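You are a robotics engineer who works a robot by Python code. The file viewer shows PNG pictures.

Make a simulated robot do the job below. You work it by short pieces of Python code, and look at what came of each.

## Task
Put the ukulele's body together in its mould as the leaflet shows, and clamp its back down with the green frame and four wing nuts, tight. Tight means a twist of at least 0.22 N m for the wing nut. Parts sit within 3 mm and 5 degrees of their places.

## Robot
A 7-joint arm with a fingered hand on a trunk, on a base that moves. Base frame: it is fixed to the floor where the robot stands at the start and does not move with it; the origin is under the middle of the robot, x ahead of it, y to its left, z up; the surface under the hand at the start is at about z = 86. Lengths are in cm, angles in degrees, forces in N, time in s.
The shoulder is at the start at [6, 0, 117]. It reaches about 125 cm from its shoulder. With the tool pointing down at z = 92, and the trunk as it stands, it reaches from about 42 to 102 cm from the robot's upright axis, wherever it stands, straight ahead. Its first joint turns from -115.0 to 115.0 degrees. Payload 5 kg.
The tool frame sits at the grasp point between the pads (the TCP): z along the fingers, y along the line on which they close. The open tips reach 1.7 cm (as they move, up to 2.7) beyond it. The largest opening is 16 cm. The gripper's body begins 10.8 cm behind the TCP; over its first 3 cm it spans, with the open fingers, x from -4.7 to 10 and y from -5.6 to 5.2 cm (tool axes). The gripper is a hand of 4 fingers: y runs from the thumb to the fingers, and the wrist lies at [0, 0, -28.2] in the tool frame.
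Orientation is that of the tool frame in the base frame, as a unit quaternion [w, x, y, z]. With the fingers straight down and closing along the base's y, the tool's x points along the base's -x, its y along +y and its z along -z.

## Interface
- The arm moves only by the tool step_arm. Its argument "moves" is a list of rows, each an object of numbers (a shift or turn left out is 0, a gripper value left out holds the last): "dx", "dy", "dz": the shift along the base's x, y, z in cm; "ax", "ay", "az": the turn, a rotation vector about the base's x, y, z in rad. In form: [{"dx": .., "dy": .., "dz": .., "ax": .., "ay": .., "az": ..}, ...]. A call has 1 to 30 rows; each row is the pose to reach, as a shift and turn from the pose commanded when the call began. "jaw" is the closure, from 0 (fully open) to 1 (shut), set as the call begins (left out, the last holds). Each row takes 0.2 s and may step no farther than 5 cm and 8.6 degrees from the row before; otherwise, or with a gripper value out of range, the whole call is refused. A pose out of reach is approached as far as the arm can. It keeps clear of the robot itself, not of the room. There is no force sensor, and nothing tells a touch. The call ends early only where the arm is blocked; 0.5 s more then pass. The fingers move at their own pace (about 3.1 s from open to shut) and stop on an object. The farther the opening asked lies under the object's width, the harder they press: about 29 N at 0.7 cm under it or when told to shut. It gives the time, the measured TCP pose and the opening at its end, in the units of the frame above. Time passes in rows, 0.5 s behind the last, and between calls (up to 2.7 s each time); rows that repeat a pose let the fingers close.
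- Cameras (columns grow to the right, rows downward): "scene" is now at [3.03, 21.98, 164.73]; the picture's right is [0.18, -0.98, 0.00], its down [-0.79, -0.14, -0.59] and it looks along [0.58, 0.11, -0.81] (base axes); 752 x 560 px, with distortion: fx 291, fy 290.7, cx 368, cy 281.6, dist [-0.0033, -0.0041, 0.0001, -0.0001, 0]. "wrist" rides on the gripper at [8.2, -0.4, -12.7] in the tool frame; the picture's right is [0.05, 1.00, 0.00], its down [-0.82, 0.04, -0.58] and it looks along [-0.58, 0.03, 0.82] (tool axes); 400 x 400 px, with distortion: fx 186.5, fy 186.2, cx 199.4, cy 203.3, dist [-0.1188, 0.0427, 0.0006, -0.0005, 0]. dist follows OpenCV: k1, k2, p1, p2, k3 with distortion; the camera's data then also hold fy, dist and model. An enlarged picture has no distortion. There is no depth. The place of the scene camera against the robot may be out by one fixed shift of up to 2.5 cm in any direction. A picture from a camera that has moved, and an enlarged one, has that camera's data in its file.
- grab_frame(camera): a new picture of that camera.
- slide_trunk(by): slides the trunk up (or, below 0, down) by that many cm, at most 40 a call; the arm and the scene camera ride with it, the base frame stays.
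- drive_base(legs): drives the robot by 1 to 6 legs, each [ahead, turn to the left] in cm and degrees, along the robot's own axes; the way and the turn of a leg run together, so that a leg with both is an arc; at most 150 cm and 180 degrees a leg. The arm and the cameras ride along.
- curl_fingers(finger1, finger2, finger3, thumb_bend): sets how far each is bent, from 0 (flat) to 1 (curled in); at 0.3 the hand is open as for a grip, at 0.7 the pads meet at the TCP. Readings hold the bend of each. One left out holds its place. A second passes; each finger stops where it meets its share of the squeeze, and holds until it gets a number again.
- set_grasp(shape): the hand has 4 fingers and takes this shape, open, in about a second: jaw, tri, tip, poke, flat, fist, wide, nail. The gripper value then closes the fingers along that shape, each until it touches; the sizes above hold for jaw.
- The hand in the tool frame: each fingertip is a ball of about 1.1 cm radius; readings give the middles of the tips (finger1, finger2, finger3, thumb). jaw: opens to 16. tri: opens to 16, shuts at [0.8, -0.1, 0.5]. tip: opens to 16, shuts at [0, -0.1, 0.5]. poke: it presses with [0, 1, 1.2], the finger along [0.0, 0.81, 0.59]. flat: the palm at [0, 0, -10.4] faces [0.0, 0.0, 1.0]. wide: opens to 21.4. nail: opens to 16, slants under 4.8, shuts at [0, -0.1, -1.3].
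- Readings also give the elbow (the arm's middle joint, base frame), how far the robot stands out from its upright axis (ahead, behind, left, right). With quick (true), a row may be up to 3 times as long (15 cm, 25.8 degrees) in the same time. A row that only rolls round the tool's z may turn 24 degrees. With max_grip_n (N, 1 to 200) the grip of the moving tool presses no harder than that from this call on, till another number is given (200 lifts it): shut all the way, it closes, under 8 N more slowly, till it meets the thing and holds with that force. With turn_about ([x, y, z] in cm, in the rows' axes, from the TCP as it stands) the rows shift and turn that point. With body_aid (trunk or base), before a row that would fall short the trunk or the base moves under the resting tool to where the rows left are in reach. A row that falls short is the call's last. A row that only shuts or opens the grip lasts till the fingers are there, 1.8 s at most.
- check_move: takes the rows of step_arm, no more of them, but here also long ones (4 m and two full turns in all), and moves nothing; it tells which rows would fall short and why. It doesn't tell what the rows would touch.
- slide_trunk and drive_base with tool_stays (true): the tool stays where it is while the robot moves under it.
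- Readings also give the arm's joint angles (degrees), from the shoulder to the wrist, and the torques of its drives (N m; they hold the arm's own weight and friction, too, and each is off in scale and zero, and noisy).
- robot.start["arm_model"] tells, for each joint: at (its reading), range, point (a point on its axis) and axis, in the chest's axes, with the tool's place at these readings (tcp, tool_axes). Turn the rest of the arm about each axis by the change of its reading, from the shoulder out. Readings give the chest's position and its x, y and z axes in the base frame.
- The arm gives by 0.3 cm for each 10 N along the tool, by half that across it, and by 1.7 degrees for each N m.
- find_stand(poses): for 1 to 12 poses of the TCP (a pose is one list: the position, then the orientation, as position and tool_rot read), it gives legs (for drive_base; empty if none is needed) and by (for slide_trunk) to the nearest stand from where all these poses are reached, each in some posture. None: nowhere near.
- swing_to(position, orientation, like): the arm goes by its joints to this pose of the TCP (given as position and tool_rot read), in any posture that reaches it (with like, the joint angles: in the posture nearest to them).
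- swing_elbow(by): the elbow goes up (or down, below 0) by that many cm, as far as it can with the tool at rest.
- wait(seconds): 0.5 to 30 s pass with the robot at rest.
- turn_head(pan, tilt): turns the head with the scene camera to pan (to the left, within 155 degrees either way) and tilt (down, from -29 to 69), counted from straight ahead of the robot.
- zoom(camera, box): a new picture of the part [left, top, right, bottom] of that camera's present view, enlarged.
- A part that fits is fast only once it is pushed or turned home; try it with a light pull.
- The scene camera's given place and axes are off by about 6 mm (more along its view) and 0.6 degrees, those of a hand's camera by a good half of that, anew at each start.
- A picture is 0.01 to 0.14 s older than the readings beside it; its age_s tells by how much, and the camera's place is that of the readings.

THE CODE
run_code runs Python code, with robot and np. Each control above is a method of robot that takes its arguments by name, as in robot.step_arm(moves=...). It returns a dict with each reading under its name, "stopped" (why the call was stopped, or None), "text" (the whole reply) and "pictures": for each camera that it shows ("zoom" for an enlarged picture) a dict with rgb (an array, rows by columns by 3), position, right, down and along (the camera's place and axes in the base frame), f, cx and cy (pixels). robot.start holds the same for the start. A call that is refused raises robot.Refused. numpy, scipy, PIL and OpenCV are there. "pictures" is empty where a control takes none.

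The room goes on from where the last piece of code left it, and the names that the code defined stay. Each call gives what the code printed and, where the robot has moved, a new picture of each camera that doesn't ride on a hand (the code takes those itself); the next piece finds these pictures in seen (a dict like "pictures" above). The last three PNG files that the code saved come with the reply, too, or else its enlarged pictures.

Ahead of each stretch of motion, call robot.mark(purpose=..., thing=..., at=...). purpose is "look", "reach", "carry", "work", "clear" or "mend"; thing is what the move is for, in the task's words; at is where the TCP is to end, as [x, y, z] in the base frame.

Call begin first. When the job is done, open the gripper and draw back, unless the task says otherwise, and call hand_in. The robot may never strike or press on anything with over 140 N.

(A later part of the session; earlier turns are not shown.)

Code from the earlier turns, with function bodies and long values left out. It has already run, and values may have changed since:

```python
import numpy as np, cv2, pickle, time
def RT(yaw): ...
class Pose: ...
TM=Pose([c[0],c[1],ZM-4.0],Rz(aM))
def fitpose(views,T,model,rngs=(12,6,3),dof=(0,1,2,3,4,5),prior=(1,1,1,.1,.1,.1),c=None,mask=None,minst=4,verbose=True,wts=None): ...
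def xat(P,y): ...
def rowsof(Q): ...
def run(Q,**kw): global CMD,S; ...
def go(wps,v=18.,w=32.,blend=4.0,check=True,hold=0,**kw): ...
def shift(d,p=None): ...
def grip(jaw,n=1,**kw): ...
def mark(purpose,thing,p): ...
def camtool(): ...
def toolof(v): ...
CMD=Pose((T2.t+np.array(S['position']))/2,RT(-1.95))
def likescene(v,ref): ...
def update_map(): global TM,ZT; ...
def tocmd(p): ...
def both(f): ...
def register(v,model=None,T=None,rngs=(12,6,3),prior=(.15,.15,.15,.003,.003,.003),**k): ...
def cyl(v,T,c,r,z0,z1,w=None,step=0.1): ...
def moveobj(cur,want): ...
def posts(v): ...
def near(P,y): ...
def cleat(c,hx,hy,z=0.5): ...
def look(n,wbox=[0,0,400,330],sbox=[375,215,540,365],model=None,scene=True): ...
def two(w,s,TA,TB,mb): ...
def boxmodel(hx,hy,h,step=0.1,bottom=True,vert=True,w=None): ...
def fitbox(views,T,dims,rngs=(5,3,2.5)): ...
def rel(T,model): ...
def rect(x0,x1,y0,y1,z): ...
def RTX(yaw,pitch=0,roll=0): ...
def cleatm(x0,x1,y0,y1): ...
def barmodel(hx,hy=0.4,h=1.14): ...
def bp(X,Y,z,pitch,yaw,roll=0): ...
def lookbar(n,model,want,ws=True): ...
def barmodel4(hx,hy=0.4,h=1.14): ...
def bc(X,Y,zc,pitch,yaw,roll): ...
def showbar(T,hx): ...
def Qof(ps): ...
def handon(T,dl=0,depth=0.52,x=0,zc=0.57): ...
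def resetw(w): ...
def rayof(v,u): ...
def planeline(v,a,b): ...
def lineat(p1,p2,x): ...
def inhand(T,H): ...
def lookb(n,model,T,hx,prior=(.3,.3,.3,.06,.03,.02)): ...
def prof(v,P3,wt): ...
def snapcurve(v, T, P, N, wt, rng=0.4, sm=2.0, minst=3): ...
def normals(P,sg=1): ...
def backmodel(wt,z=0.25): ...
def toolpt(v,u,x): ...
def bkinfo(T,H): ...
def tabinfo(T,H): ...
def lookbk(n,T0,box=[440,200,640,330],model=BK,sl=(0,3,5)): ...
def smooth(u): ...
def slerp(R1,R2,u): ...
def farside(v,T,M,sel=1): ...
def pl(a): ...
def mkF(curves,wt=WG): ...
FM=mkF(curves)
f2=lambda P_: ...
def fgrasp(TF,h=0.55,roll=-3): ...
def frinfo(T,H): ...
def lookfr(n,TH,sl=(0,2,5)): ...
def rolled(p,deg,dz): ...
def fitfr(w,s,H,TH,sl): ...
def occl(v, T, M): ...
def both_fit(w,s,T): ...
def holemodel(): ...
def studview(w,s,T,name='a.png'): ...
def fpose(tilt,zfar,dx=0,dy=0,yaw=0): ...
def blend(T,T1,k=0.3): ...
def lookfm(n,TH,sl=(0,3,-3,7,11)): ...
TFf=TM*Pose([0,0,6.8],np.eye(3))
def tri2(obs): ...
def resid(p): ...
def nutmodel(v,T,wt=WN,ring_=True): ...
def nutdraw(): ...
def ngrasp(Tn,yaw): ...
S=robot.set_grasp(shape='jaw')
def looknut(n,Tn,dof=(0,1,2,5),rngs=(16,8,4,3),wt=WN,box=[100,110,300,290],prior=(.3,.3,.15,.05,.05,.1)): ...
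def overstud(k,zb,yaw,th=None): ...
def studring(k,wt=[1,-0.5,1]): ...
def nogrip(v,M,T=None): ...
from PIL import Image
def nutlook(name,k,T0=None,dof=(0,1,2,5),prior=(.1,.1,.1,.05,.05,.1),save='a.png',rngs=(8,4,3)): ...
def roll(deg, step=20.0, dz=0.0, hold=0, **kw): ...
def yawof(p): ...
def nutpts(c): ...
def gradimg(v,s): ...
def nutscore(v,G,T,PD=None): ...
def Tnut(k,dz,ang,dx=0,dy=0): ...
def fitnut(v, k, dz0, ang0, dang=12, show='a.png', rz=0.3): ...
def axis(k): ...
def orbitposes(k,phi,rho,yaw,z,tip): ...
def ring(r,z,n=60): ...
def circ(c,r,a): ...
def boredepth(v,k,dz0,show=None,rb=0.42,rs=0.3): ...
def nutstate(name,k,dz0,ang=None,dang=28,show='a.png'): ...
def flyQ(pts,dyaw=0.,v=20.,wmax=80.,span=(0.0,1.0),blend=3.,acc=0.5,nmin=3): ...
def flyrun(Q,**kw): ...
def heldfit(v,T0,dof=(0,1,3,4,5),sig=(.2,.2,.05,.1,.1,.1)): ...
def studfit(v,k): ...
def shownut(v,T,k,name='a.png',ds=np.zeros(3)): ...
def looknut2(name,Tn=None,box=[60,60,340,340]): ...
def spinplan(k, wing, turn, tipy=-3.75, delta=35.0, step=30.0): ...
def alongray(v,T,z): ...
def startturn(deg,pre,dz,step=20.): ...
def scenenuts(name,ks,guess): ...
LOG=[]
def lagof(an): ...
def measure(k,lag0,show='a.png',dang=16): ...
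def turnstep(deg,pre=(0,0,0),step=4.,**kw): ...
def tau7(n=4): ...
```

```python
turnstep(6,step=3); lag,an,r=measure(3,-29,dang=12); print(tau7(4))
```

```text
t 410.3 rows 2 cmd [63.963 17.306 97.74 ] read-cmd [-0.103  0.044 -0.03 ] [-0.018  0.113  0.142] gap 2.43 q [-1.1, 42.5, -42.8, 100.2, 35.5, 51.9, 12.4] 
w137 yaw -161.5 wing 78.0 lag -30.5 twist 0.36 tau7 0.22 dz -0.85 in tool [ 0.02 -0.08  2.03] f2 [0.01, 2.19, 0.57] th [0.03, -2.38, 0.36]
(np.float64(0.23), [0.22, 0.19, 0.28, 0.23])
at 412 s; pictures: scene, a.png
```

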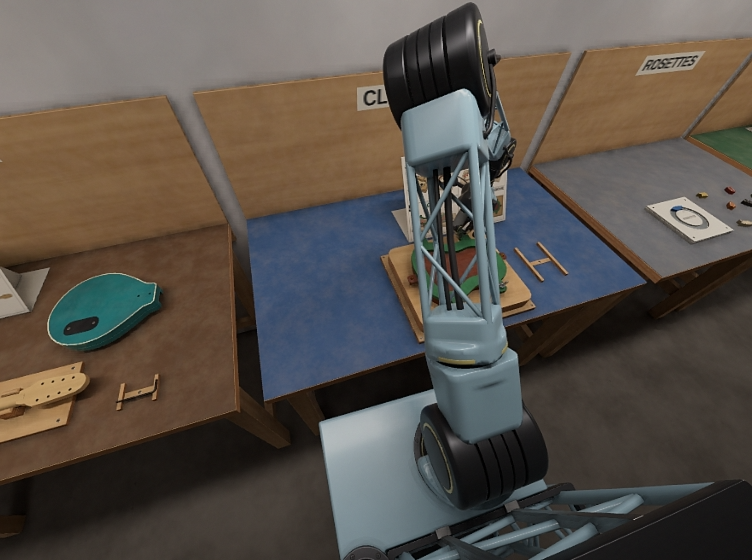

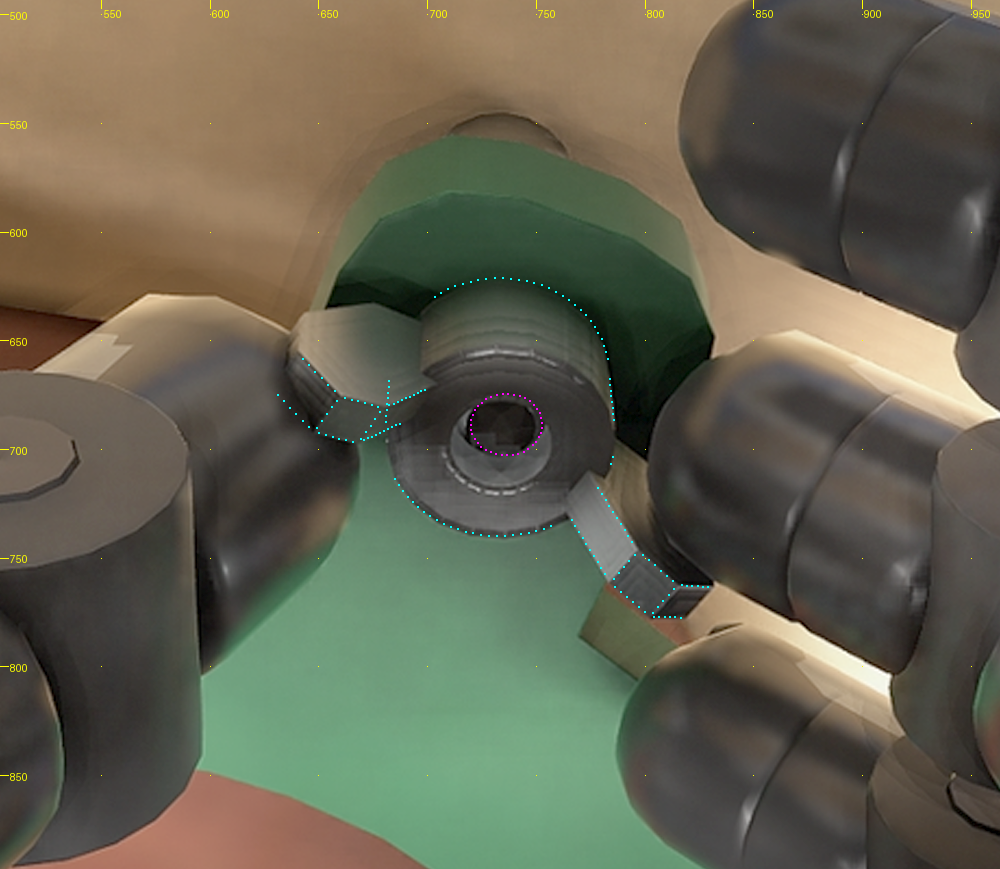

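```python
for i in range(3):
    turnstep(12,step=4); lag,an,r=measure(3,-29,dang=12); m,v=tau7(3); print(m,v)
    if m>0.42 or lag>-25: break
```

```text
t 412.9 rows 3 cmd [63.963 17.306 97.74 ] read-cmd [-0.123  0.064 -0.02 ] [0.    0.    0.038] gap 2.46 q [-3.0, 43.8, -45.8, 100.3, 38.5, 52.9, 22.2] 
w138 yaw -173.5 wing 67.1 lag -29.4 twist 0.17 tau7 0.24 dz -0.81 in tool [ 0.04 -0.05  2.01] f2 [0.01, 2.21, 0.66] th [0.03, -2.38, 0.36]
0.18333333333333332 [0.24, 0.21, 0.1]
t 414.8 rows 3 cmd [63.963 17.306 97.74 ] read-cmd [-0.013  0.064 -0.02 ] [0.011 0.229 0.342] gap 2.26 q [-4.5, 44.9, -48.2, 100.3, 40.4, 54.0, 32.7] 
w139 yaw 174.5 wing 56.5 lag -28.0 twist 0.41 tau7 0.44 dz -0.78 in tool [ 0.05 -0.02  2.03] f2 [-0.03, 2.25, 0.64] th [0.03, -2.38, 0.36]
0.3666666666666667 [0.44, 0.39, 0.27]
t 416.8 rows 3 cmd [63.963 17.306 97.74 ] read-cmd [0.027 0.084 0.03 ] [-0.096  0.131  0.591] gap 2.26 q [-6.3, 46.2, -51.1, 100.3, 43.0, 55.3, 42.6] 
w140 yaw 162.5 wing 46.2 lag -26.3 twist 0.63 tau7 0.36 dz -0.79 in tool [0.01 0.01 2.08] f2 [-0.04, 2.31, 0.68] th [0.06, -2.54, 0.52]
0.39333333333333337 [0.36, 0.42, 0.4]
at 418 s; pictures: scene, a.png
```

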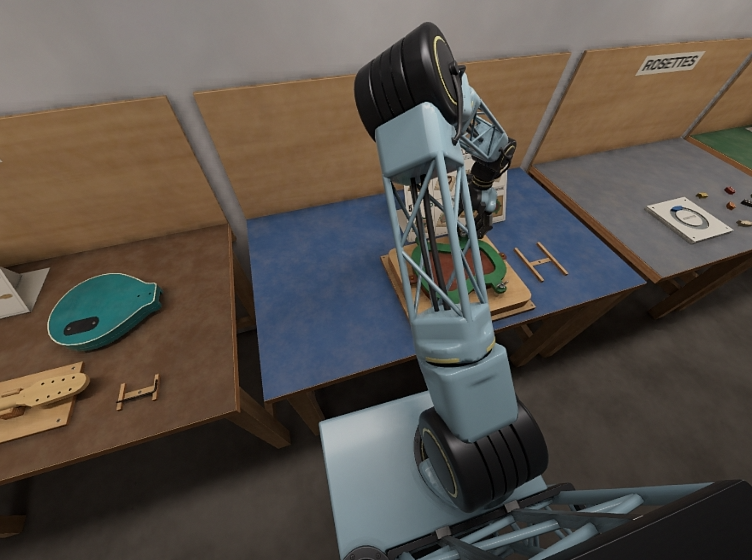

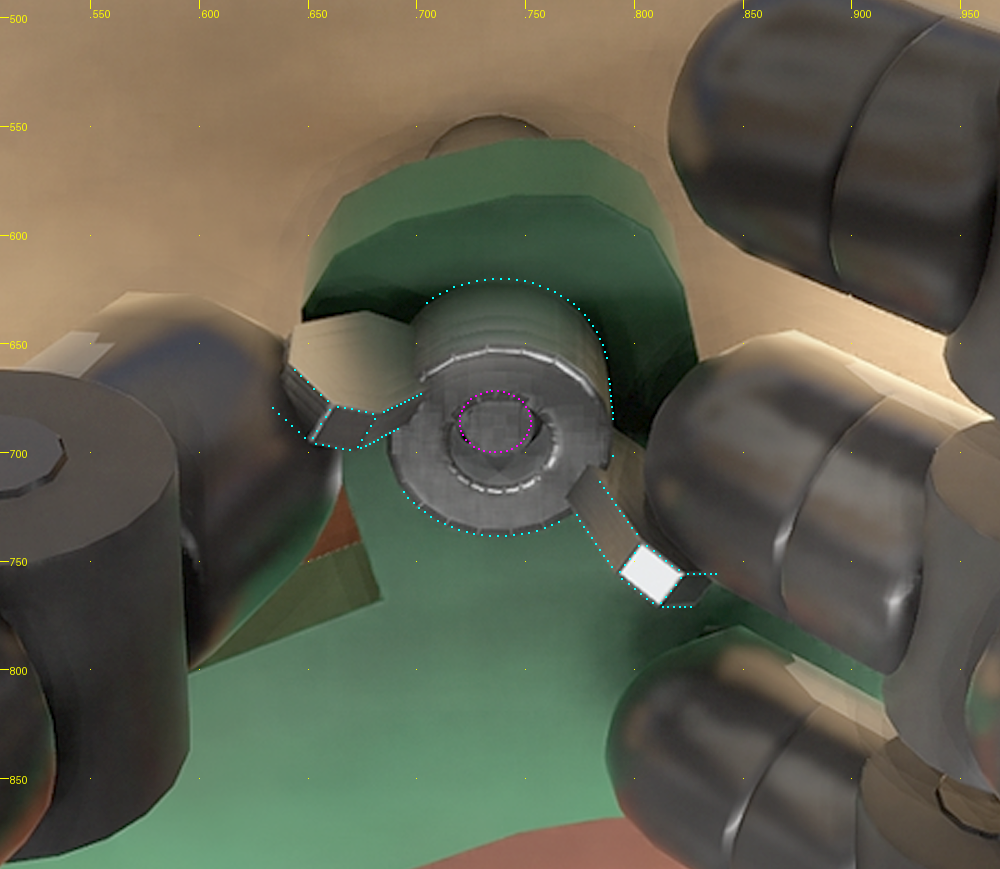

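```python
for i in range(2):
    turnstep(12,step=4); lag,an,r=measure(3,-25,dang=12); m,v=tau7(3); print(m,v)
    if m>0.55 or lag>-20: break
```

```text
t 418.6 rows 3 cmd [63.963 17.306 97.74 ] read-cmd [0.037 0.074 0.   ] [-0.052  0.251  1.261] gap 2.39 q [-7.4, 47.4, -53.2, 100.2, 44.8, 56.5, 52.8] 
w141 yaw 150.5 wing 36.8 lag -23.7 twist 1.20 tau7 0.90 dz -0.80 in tool [0.01 0.01 2.06] f2 [0.07, 2.27, 0.67] th [0.01, -2.47, 0.44]
0.7633333333333333 [0.9, 0.68, 0.71]
at 420 s; pictures: scene, a.png
```

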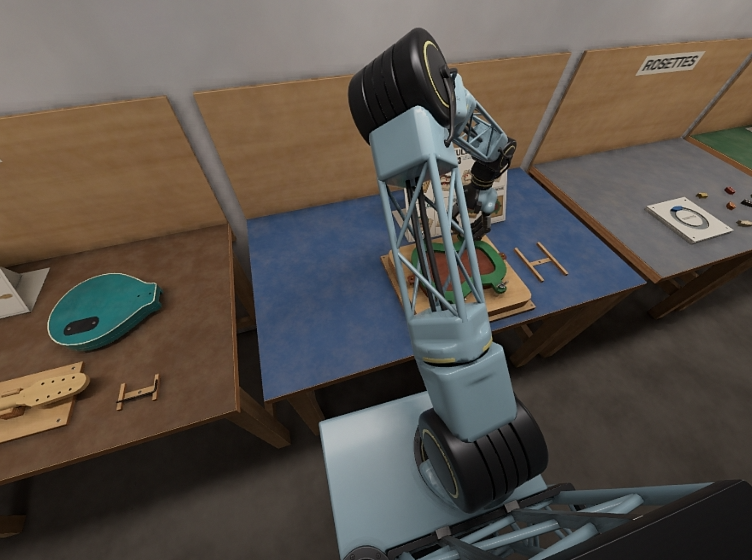

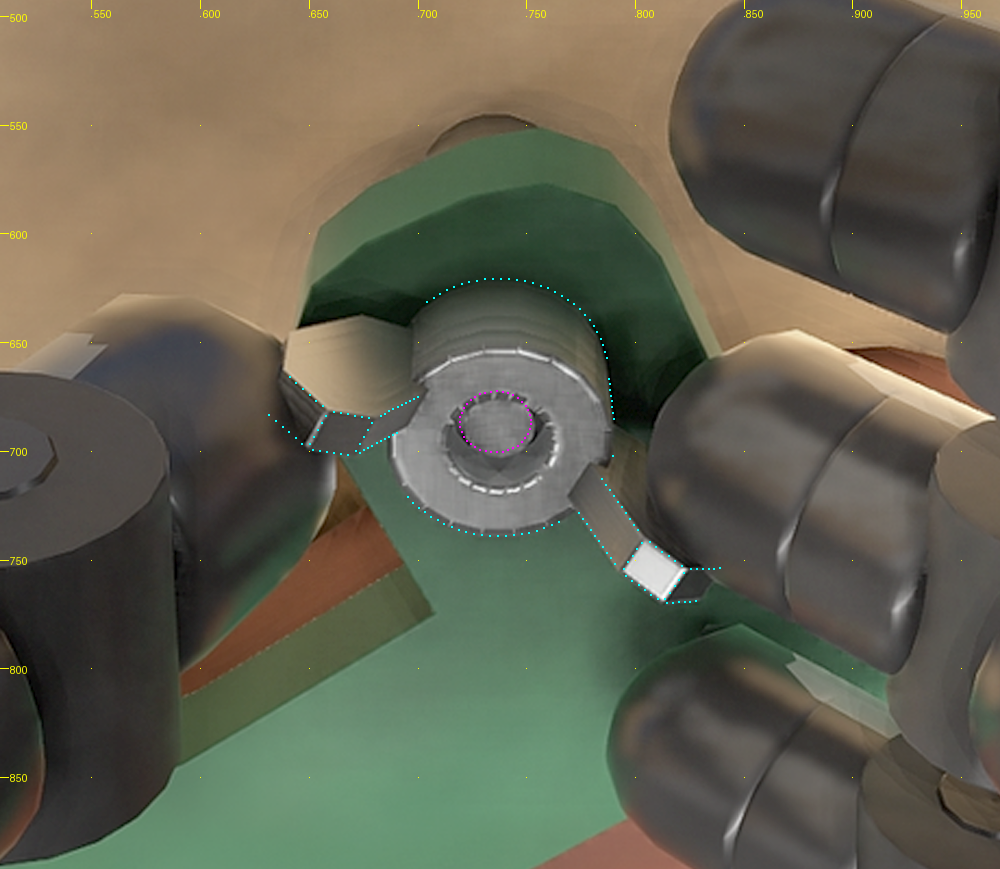

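```python
def hopto(k,yaw,dyaw,off,thing,jaw=0.8,zt=97.82):
    R=RT(yaw); t=axis(k)-R@[0,-0.06,0]; t[2]=zt; t=t-off
    Q=flyQ([CMD.t+[0,0,4.6],t+[0,0,4.6],t],dyaw=dyaw-5,v=15,wmax=42,span=(0.03,0.8),blend=[2.2,2.0],acc=0.9)
    Q[:,5]+=np.radians(5); Q=np.vstack([[0,0,0.02,0,0,np.radians(3)],Q])
    print(np.c_[Q[:,:3]+CMD.t,np.degrees(Q[:,5])].round(1)[[0,1,2,3,4,5,-6,-5,-4,-3,-2,-1]])
    mark('reach',thing,Pose(t,R)); flyrun(Q,jaw=jaw)
yw=124.5-90+48-180; dy=(yw-yawof(CMD))%360; print(yw,dy)
hopto(2,yw,dy,np.array([-0.22,-0.06,0.05]),'wing nut 3')
lag,an,r=measure(2,-48,dang=12); print(S['joint angles'],S["joints allow a turn about the tool's z of"])
```

```text
-97.5 111.99999999999997
[[ 64.   17.3  97.8   3. ]
 [ 64.   17.3  97.8   5. ]
 [ 64.   17.3  98.4   6.4]
 [ 64.   17.3  99.7  10.9]
 [ 63.7  17.4 101.4  18.2]
 [ 62.2  18.3 102.3  26.1]
 [ 40.2  30.8 102.4 111.9]
 [ 38.7  31.6 101.4 112. ]
 [ 38.5  31.7  99.6 112. ]
 [ 38.5  31.7  98.4 112. ]
 [ 38.5  31.7  97.9 112. ]
 [ 38.5  31.7  97.8 112. ]]
rows 23 max step 2.1 7.9
t 425.2 rows 23 cmd [38.544 31.706 97.77 ] read-cmd [ 0.026 -0.086  0.05 ] [-0.237  0.097 -0.204] gap 3.17 q [-4.8, 13.7, -38.1, 142.1, 17.7, 28.1, -42.3] 
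w142 yaw -97.5 wing 125.1 lag -47.4 twist -0.25 tau7 0.13 dz -0.91 in tool [-0.01 -0.27  2.2 ] f2 [-0.05, 2.61, 0.62] th [0.03, -2.91, 0.42]
[-4.8, 13.7, -38.1, 142.1, 17.7, 28.1, -42.3] [270.0, -210.0]
at 425 s; pictures: scene, a.png
```

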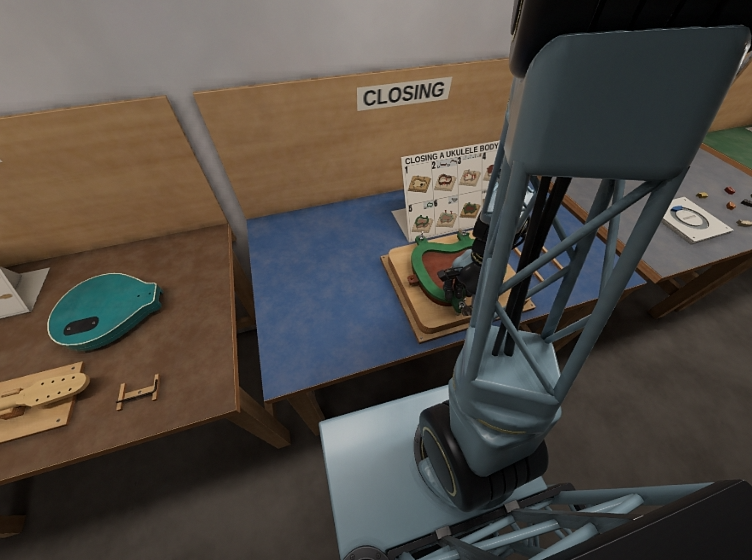

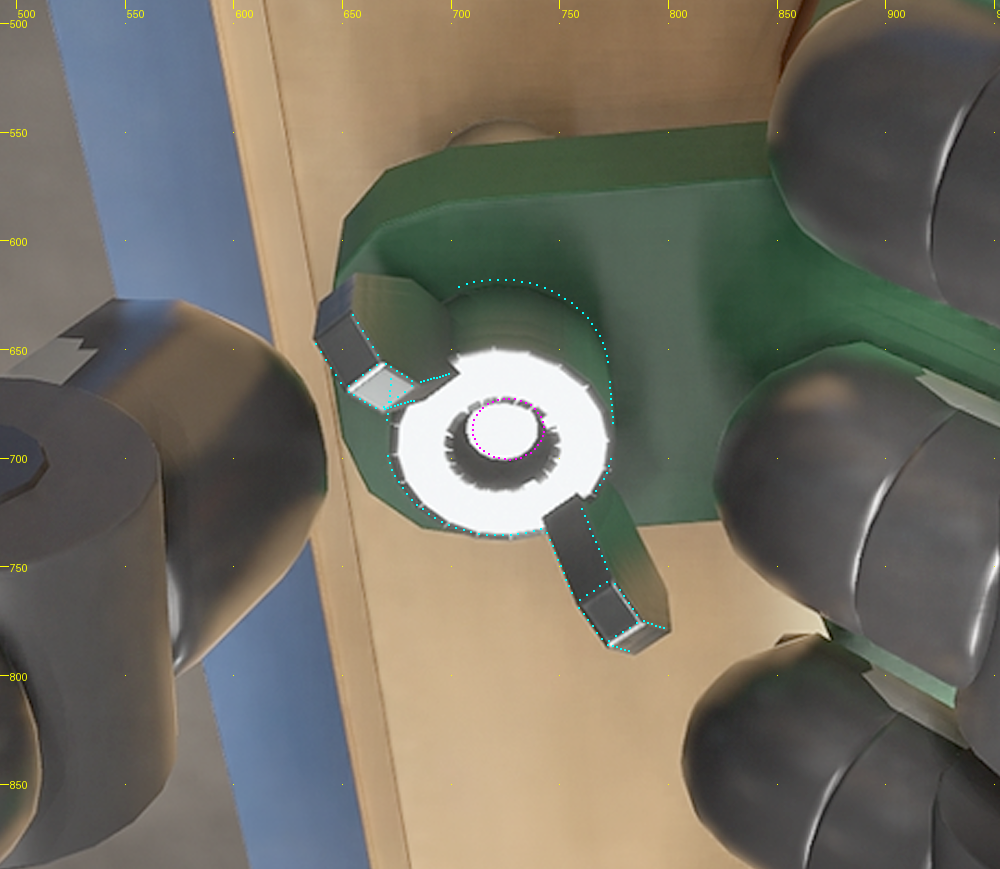

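```python
def tighten(k,r,first,thing,maxsteps=6):
    pre=CMD.R@np.array([r[0],r[1]+0.08,0])*0.9
    mark('work',thing,Pose(CMD.t+pre,CMD.R))
    turnstep(first,pre=pre,step=7,jaw=0.856,max_grip_n=20)
    for i in range(maxsteps+1):
        lag,an,r=measure(k,-29,dang=12); tw=LOG[-1][3]; t7=S['joint torques'][6]
        if t7>0.33 or tw>0.45 or lag>-27.2:
            t7,v=tau7(3); print('   torque',round(t7,2),v)
        if (t7>0.47 and tw>0.55) or t7>0.62 or lag>-23 or i==maxsteps: break
        turnstep(7 if (t7>0.33 or lag>-27.2) else 13,step=4)
tighten(2,r,62,'wing nut 3',maxsteps=4)
```

```text
t 427.4 rows 9 cmd [38.375 31.715 97.77 ] read-cmd [-0.115 -0.145  0.09 ] [0.205 0.154 0.007] gap 2.23 q [-17.4, 17.0, -52.7, 142.2, 27.6, 30.3, 9.1] 
w143 yaw -159.5 wing 80.6 lag -29.9 twist 0.28 tau7 0.15 dz -0.73 in tool [ 0.13 -0.07  2.09] f2 [0.06, 2.21, 0.56] th [0.0, -2.32, 0.34]
t 428.6 rows 4 cmd [38.375 31.715 97.77 ] read-cmd [-0.095 -0.125  0.04 ] [-0.122  0.107  0.296] gap 2.27 q [-20.2, 18.1, -55.8, 142.3, 29.8, 30.7, 19.8] 
w144 yaw -172.5 wing 69.7 lag -27.8 twist 0.36 tau7 0.59 dz -0.74 in tool [ 0.12 -0.07  2.04] f2 [0.06, 2.21, 0.56] th [0.06, -2.51, 0.43]
   torque 0.43 [0.59, 0.4, 0.31]
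t 430.5 rows 2 cmd [38.375 31.715 97.77 ] read-cmd [-0.105 -0.025  0.01 ] [-0.115  0.114  0.531] gap 2.18 q [-22.3, 19.1, -58.3, 142.4, 32.0, 31.4, 24.4] 
w145 yaw -179.5 wing 64.1 lag -26.4 twist 0.67 tau7 0.32 dz -0.72 in tool [ 0.12 -0.02  2.07] f2 [-0.01, 2.34, 0.67] th [-0.07, -2.53, 0.49]
   torque 0.36 [0.32, 0.49, 0.26]
t 432.2 rows 2 cmd [38.375 31.715 97.77 ] read-cmd [-0.105 -0.045 -0.01 ] [0.    0.    0.655] gap 2.2 q [-23.4, 19.8, -59.8, 142.4, 33.6, 31.8, 29.6] 
w146 yaw 173.5 wing 58.4 lag -25.1 twist 0.74 tau7 0.52 dz -0.74 in tool [ 0.11 -0.05  2.07] f2 [-0.01, 2.34, 0.67] th [-0.07, -2.53, 0.49]
   torque 0.55 [0.52, 0.49, 0.63]
at 433 s; pictures: scene, a.png
```

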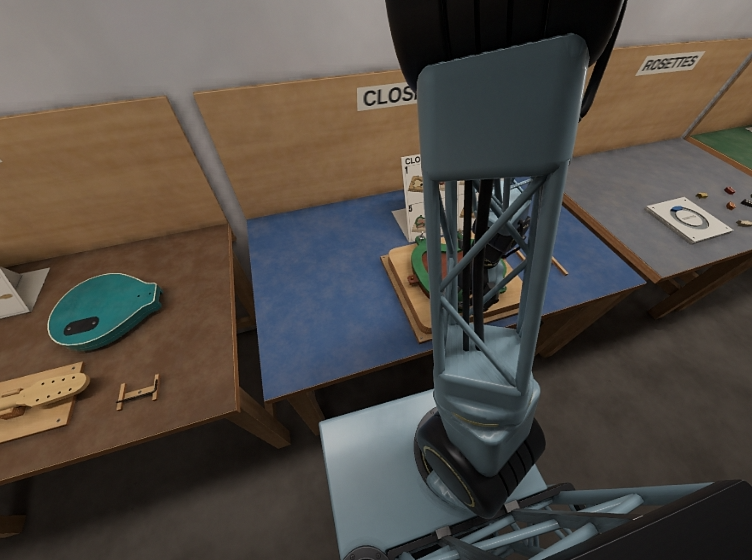

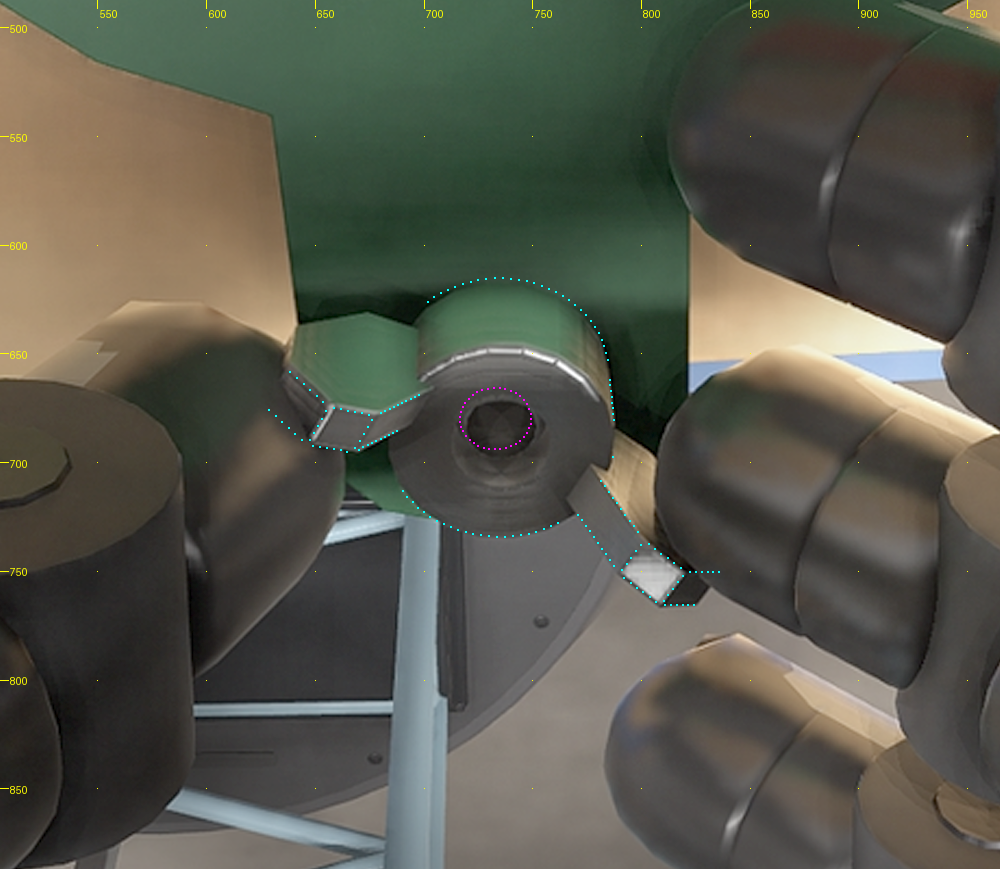

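```python
yw=97.5-90+48-180; dy=(yw-yawof(CMD))%360; print(yw,dy)
hopto(0,yw,dy,np.array([-0.20,-0.10,0.05]),'wing nut 1')
lag,an,r=measure(0,-48,dang=12); print(S['joint angles'],S["joints allow a turn about the tool's z of"])
```

```text
-124.5 62.0
[[ 38.4  31.7  97.8   3. ]
 [ 38.4  31.7  97.9   5.5]
 [ 38.4  31.7  98.7  10.7]
 [ 38.4  31.7 100.4  18.3]
 [ 38.7  30.2 102.3  26.1]
 [ 39.2  27.3 102.4  33.8]
 [ 40.3  21.5 102.4  49.2]
 [ 40.8  18.6 102.3  56.9]
 [ 41.1  17.3 100.4  61.6]
 [ 41.1  17.3  98.7  62. ]
 [ 41.1  17.3  97.9  62. ]
 [ 41.1  17.3  97.8  62. ]]
rows 13 max step 2.98 7.7
t 436.2 rows 13 cmd [41.076 17.251 97.77 ] read-cmd [-0.096  0.039  0.06 ] [-0.155  0.048 -0.063] gap 3.2 q [6.6, 25.6, -42.7, 127.7, 29.2, 36.5, -37.9] 
w147 yaw -124.5 wing 97.0 lag -48.5 twist 0.02 tau7 0.13 dz -0.80 in tool [-0.05 -0.06  1.98] f2 [0.0, 2.71, 0.58] th [0.02, -2.89, 0.38]
[6.6, 25.6, -42.7, 127.7, 29.2, 36.5, -37.9] [250.0, -220.0]
at 436 s; pictures: scene, a.png
```

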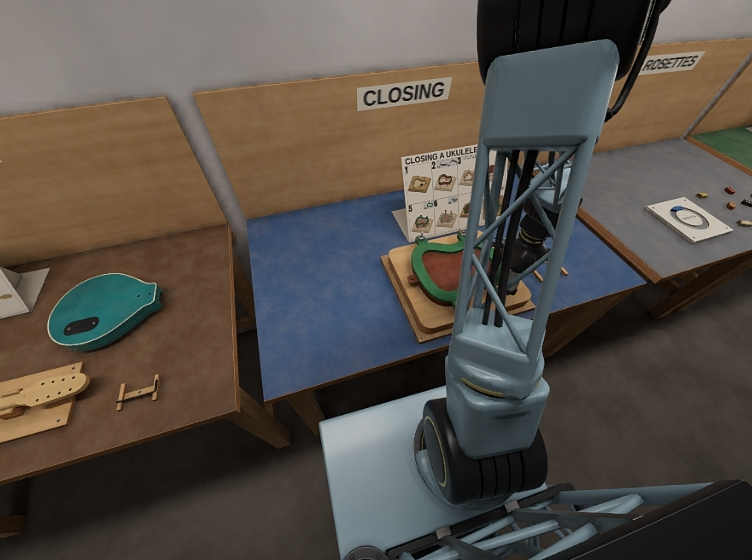

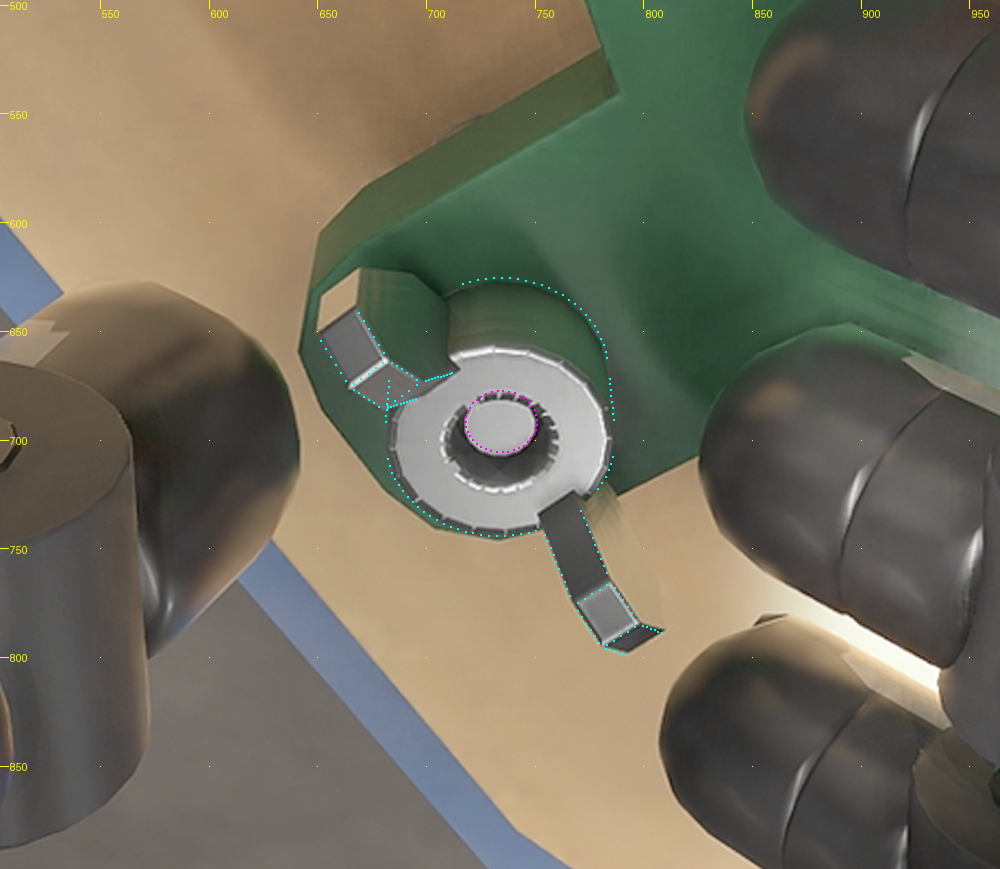

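```python
def tighten(k,r,first,thing,maxsteps=6,dz=0.0):
    pre=CMD.R@np.array([r[0],r[1]+0.08,0])*0.9+[0,0,dz]
    mark('work',thing,Pose(CMD.t+pre,CMD.R))
    turnstep(first,pre=pre,step=7,jaw=0.856,max_grip_n=20)
    for i in range(maxsteps+1):
        lag,an,r=measure(k,-29,dang=12); tw=LOG[-1][3]; t7=S['joint torques'][6]
        if tw>0.6 or lag>-26.2 or t7>0.6:
            t7,v=tau7(3); print('   torque',round(t7,2),v)
            if (t7>0.45 and tw>0.6) or t7>0.62 or lag>-23: break
        if i==maxsteps: break
        turnstep(7 if lag>-27 else (11 if lag>-28.8 else 15),step=4)
tighten(0,r,40,'wing nut 1',maxsteps=4,dz=0.06)
```

```text
t 437.8 rows 6 cmd [41.064 17.207 97.83 ] read-cmd [-0.234 -0.017  0.1  ] [-0.129  0.098 -0.099] gap 1.87 q [-1.1, 29.3, -52.7, 127.5, 37.1, 40.0, -5.1] 
w148 yaw -164.5 wing 65.0 lag -40.5 twist -0.04 tau7 0.21 dz -0.79 in tool [0.06 0.02 2.17] f2 [0.01, 1.9, 0.48] th [0.01, -1.8, 0.18]
t 438.9 rows 4 cmd [41.064 17.207 97.83 ] read-cmd [-0.344 -0.027  0.15 ] [0.228 0.23  0.302] gap 2.11 q [-3.6, 31.4, -56.5, 127.4, 40.6, 41.9, 6.1] 
w149 yaw -179.5 wing 59.3 lag -31.2 twist 0.42 tau7 0.27 dz -0.80 in tool [ 0.09 -0.09  2.17] f2 [-0.04, 2.11, 0.64] th [-0.08, -2.4, 0.45]
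t 440.1 rows 4 cmd [41.064 17.207 97.83 ] read-cmd [-0.384 -0.017  0.15 ] [ 0.099 -0.128  0.25 ] gap 2.19 q [-5.7, 33.1, -59.4, 127.5, 43.6, 43.2, 18.3] 
w150 yaw 165.5 wing 47.4 lag -28.1 twist 0.44 tau7 0.42 dz -0.81 in tool [ 0.11 -0.1   2.2 ] f2 [0.06, 2.21, 0.71] th [0.05, -2.41, 0.41]
t 441.1 rows 3 cmd [41.064 17.207 97.83 ] read-cmd [-0.194  0.163  0.   ] [0.051 0.223 0.79 ] gap 2.23 q [-7.4, 34.6, -61.6, 127.5, 45.5, 44.5, 27.5] 
w151 yaw 154.5 wing 38.1 lag -26.4 twist 0.73 tau7 0.63 dz -0.82 in tool [ 0.11 -0.04  2.15] f2 [0.01, 2.4, 0.68] th [0.05, -2.41, 0.41]
   torque 0.59 [0.63, 0.68, 0.45]
at 442 s; pictures: scene, a.png
```

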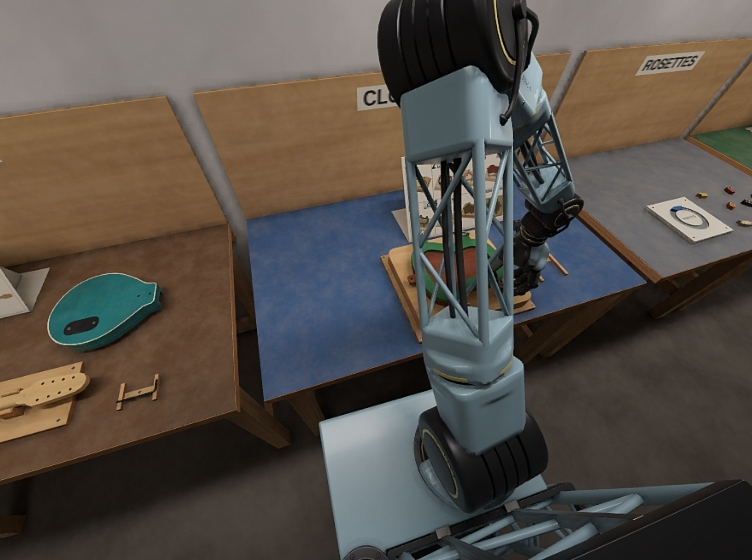

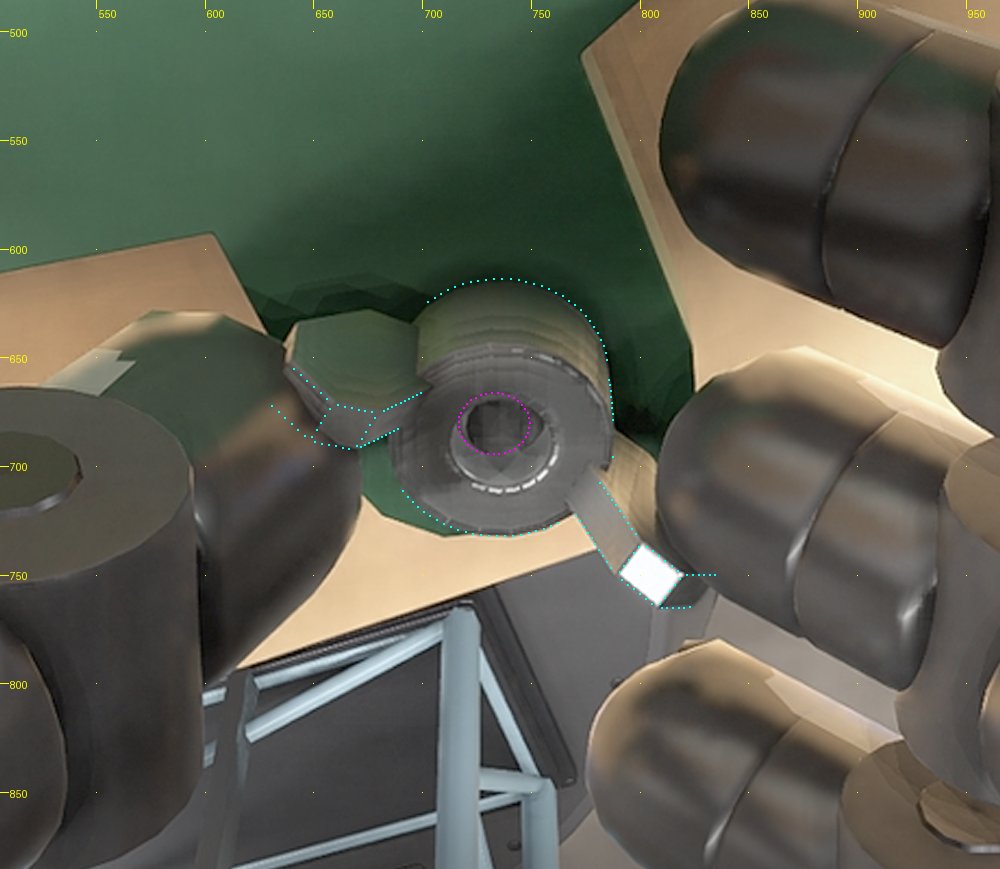

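```python
yw=147-90+48-180; dy=(yw-yawof(CMD))%360; print(yw,dy)
hopto(1,yw,dy,np.array([-0.24,-0.08,0.08]),'wing nut 2')
lag,an,r=measure(1,-48,dang=12); print(S['joint angles'],S["joints allow a turn about the tool's z of"])
```

```text
-75 130.5
[[ 41.1  17.2  97.8   3. ]
 [ 41.1  17.2  97.9   5. ]
 [ 41.1  17.2  98.4   5.8]
 [ 41.1  17.2  99.4   9. ]
 [ 41.1  17.2 100.9  15. ]
 [ 42.   17.7 102.2  22.6]
 [ 65.8  31.4 102.1 130.5]
 [ 66.5  31.9 100.7 130.5]
 [ 66.6  31.9  99.2 130.5]
 [ 66.6  31.9  98.2 130.5]
 [ 66.6  31.9  97.8 130.5]
 [ 66.6  31.9  97.7 130.5]]
rows 27 max step 1.72 7.8
t 447.7 rows 27 cmd [66.563 31.869 97.74 ] read-cmd [-0.043  0.021  0.1  ] [-0.182  0.139 -0.137] gap 3.13 q [-5.1, 34.6, -28.6, 106.3, 22.3, 44.8, -52.0] 
w152 yaw -75.0 wing 147.0 lag -48.0 twist -0.05 tau7 0.06 dz -0.98 in tool [-0.   -0.23  2.29] f2 [0.04, 2.56, 0.75] th [-0.01, -2.95, 0.4]
[-5.1, 34.6, -28.6, 106.3, 22.3, 44.8, -52.0] [260.0, -190.0]
at 448 s; pictures: scene, a.png
```

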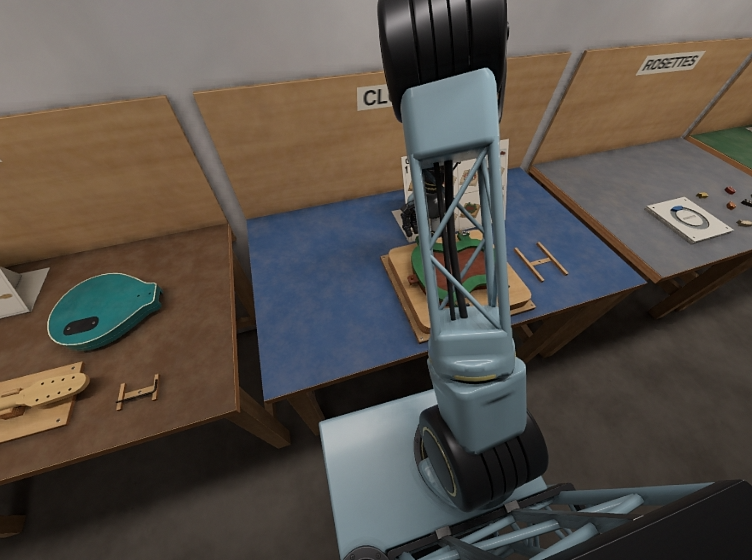

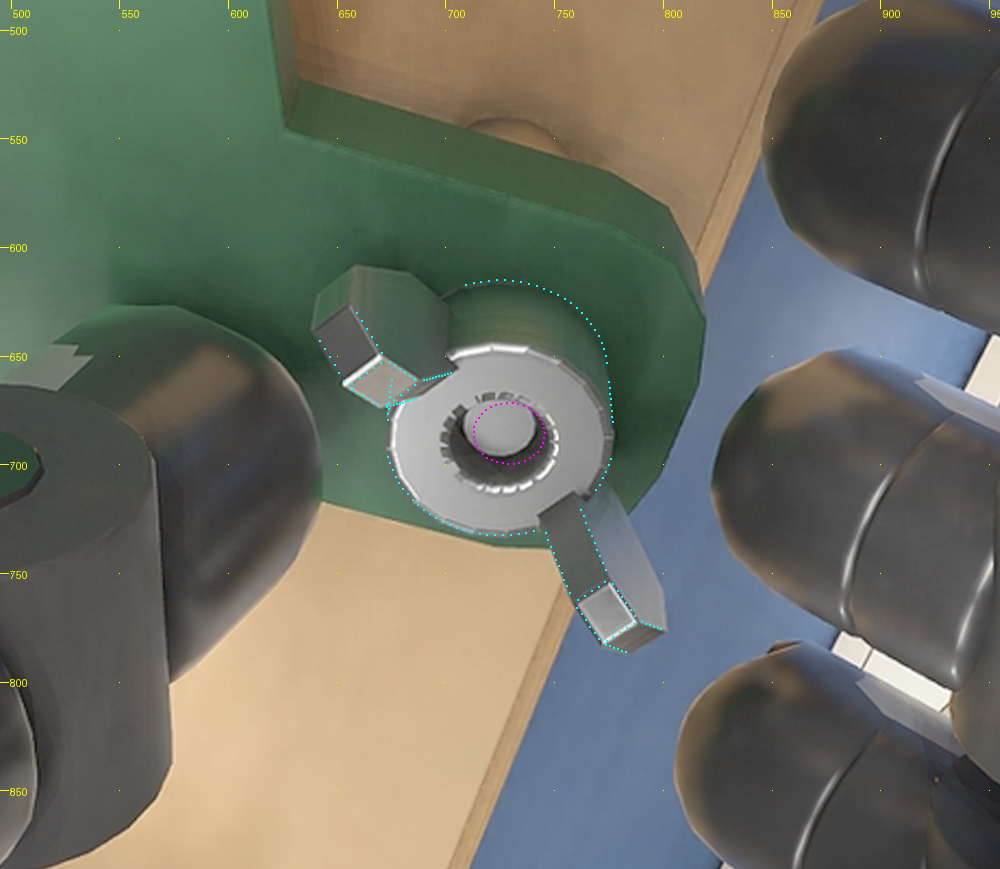

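```python
tighten(1,r+[0.05,0,0],68,'wing nut 2',maxsteps=5)
```

```text
t 450.2 rows 10 cmd [66.424 31.877 97.74 ] read-cmd [-0.134 -0.057  0.11 ] [ 0.145 -0.072  0.087] gap 2.26 q [-16.8, 39.8, -45.4, 106.8, 37.1, 49.4, 3.8] 
w153 yaw -143.0 wing 91.7 lag -35.3 twist -0.06 tau7 0.18 dz -0.86 in tool [0.06 0.04 2.13] f2 [-0.03, 2.09, 0.5] th [0.03, -2.31, 0.42]
t 451.4 rows 4 cmd [66.424 31.877 97.74 ] read-cmd [-0.124 -0.067  0.11 ] [ 0.134 -0.091  0.013] gap 2.31 q [-18.7, 41.0, -48.3, 106.9, 39.7, 50.5, 16.7] 
w154 yaw -158.0 wing 80.8 lag -31.2 twist -0.01 tau7 0.09 dz -0.76 in tool [ 0.06 -0.02  2.08] f2 [-0.03, 2.09, 0.5] th [0.08, -2.36, 0.34]
t 452.6 rows 4 cmd [66.424 31.877 97.74 ] read-cmd [-0.094 -0.077  0.12 ] [-0.229 -0.014  0.339] gap 2.31 q [-21.3, 43.0, -52.2, 106.8, 42.8, 52.1, 29.0] 
w155 yaw -173.0 wing 68.8 lag -28.2 twist 0.35 tau7 0.41 dz -0.80 in tool [ 0.03 -0.06  2.14] f2 [0.02, 2.07, 0.67] th [0.08, -2.36, 0.34]
t 453.7 rows 3 cmd [66.424 31.877 97.74 ] read-cmd [0.056 0.203 0.09 ] [ 0.106 -0.233  0.449] gap 2.36 q [-22.4, 44.0, -54.0, 106.8, 44.9, 53.2, 38.6] 
w156 yaw 176.0 wing 63.3 lag -22.7 twist 0.42 tau7 0.29 dz -0.79 in tool [-0.15  0.1   2.15] f2 [-0.01, 2.31, 0.63] th [-0.01, -2.73, 0.51]
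   torque 0.44 [0.29, 0.47, 0.55]
at 455 s; pictures: scene, a.png
```

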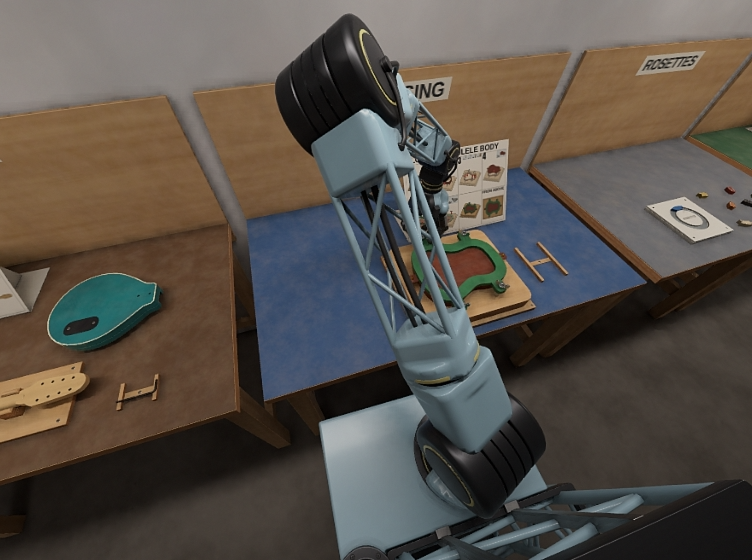

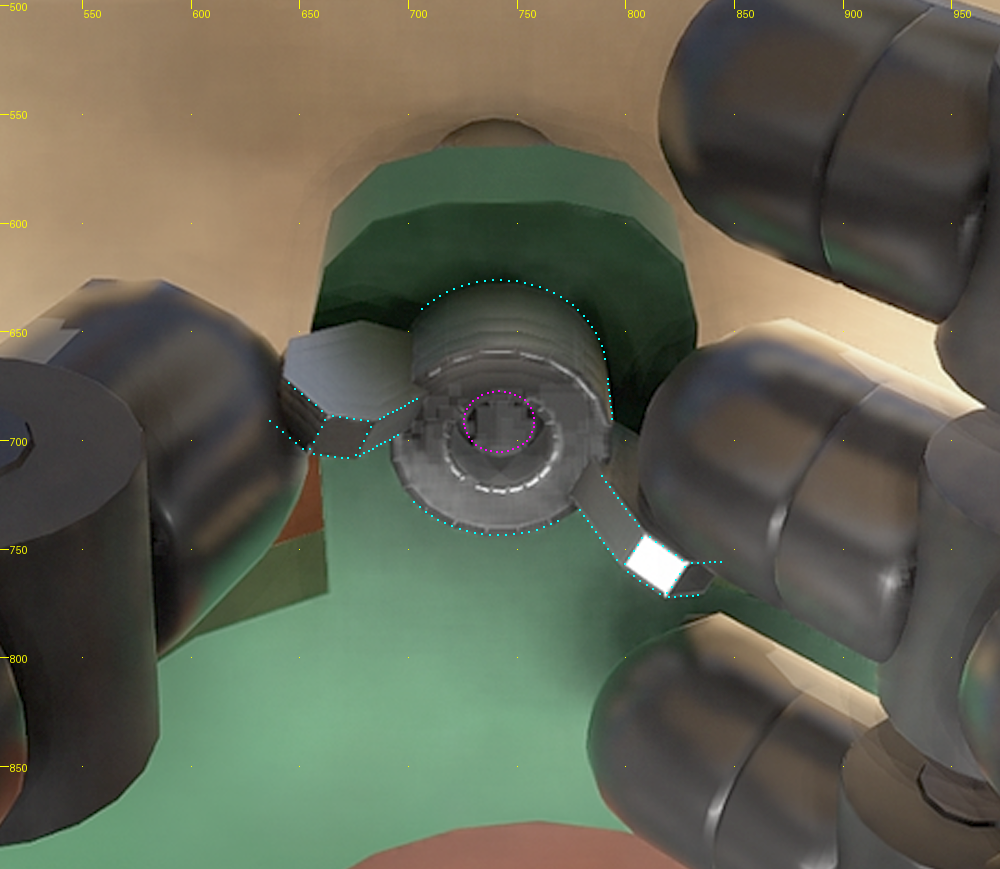

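```python
turnstep(5,step=1.7,jaw=0.885,max_grip_n=26); lag,an,r=measure(1,-26,dang=12); print(tau7(4))
```

```text
t 455.8 rows 3 cmd [66.424 31.877 97.74 ] read-cmd [0.126 0.313 0.12 ] [-0.237 -0.096  0.976] gap 2.06 q [-23.2, 44.6, -55.0, 106.6, 45.4, 53.8, 43.0] 
w157 yaw 171.0 wing 58.3 lag -22.7 twist 0.81 tau7 0.42 dz -0.77 in tool [-0.15  0.31  2.11] f2 [0.03, 2.4, 0.61] th [0.04, -2.38, 0.39]
(np.float64(0.5725), [0.42, 0.6, 0.68, 0.59])
at 457 s; pictures: scene, a.png
```

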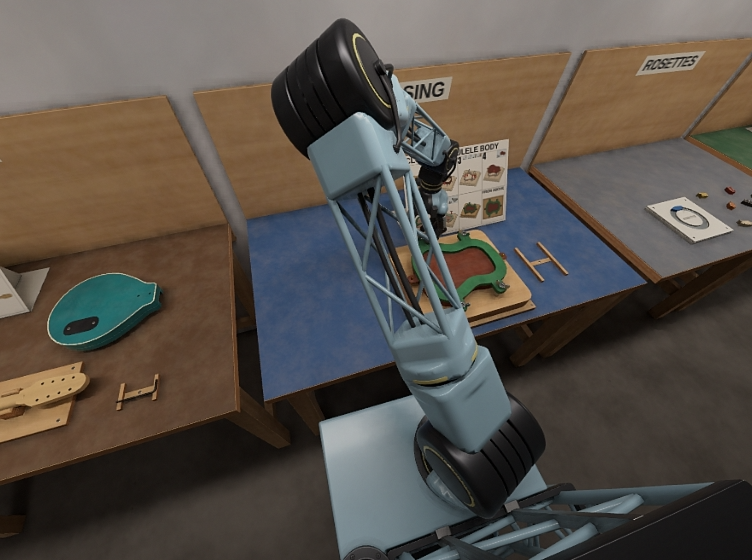

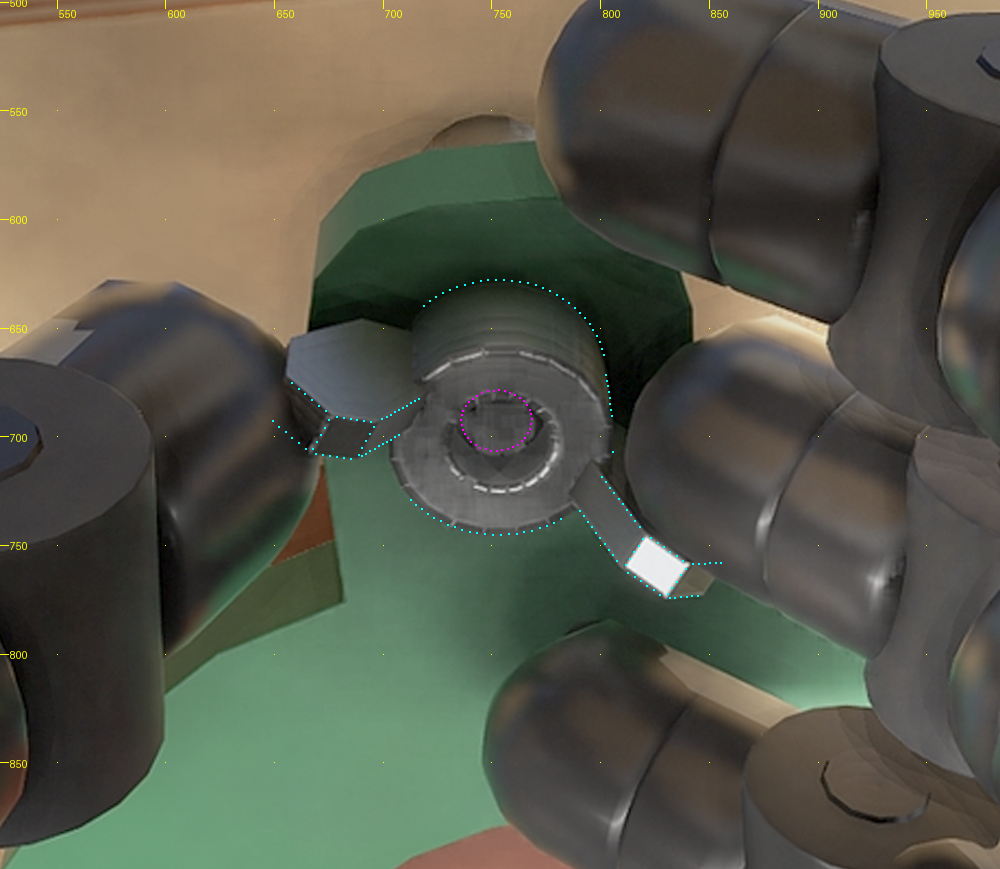

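```python
t=np.array([64.,58.,113.])
Q=flyQ([CMD.t+[0,0,8],t],dyaw=40,v=16,wmax=42,span=(0.0,0.9),blend=[4],acc=0.7)
Q[:,5]+=np.radians(4); Q=np.vstack([[0,0,0.03,0,0,np.radians(4)],Q])
print(np.c_[Q[:6,:3]+CMD.t,np.degrees(Q[:6,5])].round(1))
mark('clear','wing nut 2',Pose(t,CMD.R))
flyrun(Q,jaw=0.0,max_grip_n=200)
print(S['finger_gap'],S['position'])
s,WG=scenenuts('s160',[0,1,2,3],{0:38,1:58,2:58,3:37})
Tf=fitpose([s],TFf,FM,rngs=(6,3),prior=(.2,.2,.2,.02,.02,.02)); print('frame in mould',TM.inv()*Tf)
r=robot.zoom(camera='scene',box=[372,135,580,345]); Image.fromarray(r['pictures']['zoom']['rgb']).save('a.png')
```

```text
[[ 66.4  31.9  97.8   4. ]
 [ 66.4  31.9  98.    4.4]
 [ 66.4  31.9  99.2   6.6]
 [ 66.4  31.9 101.5  10.2]
 [ 66.4  32.5 104.4  13.9]
 [ 66.2  34.6 106.4  17.6]]
rows 16 max step 2.97 4.0
t 461.0 rows 16 cmd [ 64.  58. 113.] read-cmd [-0.23  0.   -0.01] [-0.069  0.219  0.166] gap 15.87 q [-53.3, 25.2, -57.7, 108.9, 24.6, 59.5, 38.0] 
15.87 [63.77, 58.0, 112.99]
Pose(t=[52.227 24.83  87.881], rv deg=[0.238 0.031 0.209]) sd [0.077 0.056 0.065 0.037 0.045 0.039] [(721, 648, 0.24)]
  cam corr [-0.003  0.176 -0.389] [-0.238 -0.031  0.035]
0 [ 0.88 37.   -0.05  0.  ]
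1 [ 0.53 69.    0.1  -0.1 ]
2 [ 0.43 36.    0.    0.1 ]
3 [ 1.06 36.   -0.1   0.05]
Pose(t=[52.411 24.609 94.354], rv deg=[-0.169 -0.07   0.143]) sd [0.029 0.03  0.046 0.061 0.072 0.061] [(373, 371, 0.07)]
frame in mould Pose(t=[ 0.116 -0.105  6.647], rv deg=[-0.169 -0.069 -0.1  ])
at 461 s; pictures: scene, b.png, a.png
```

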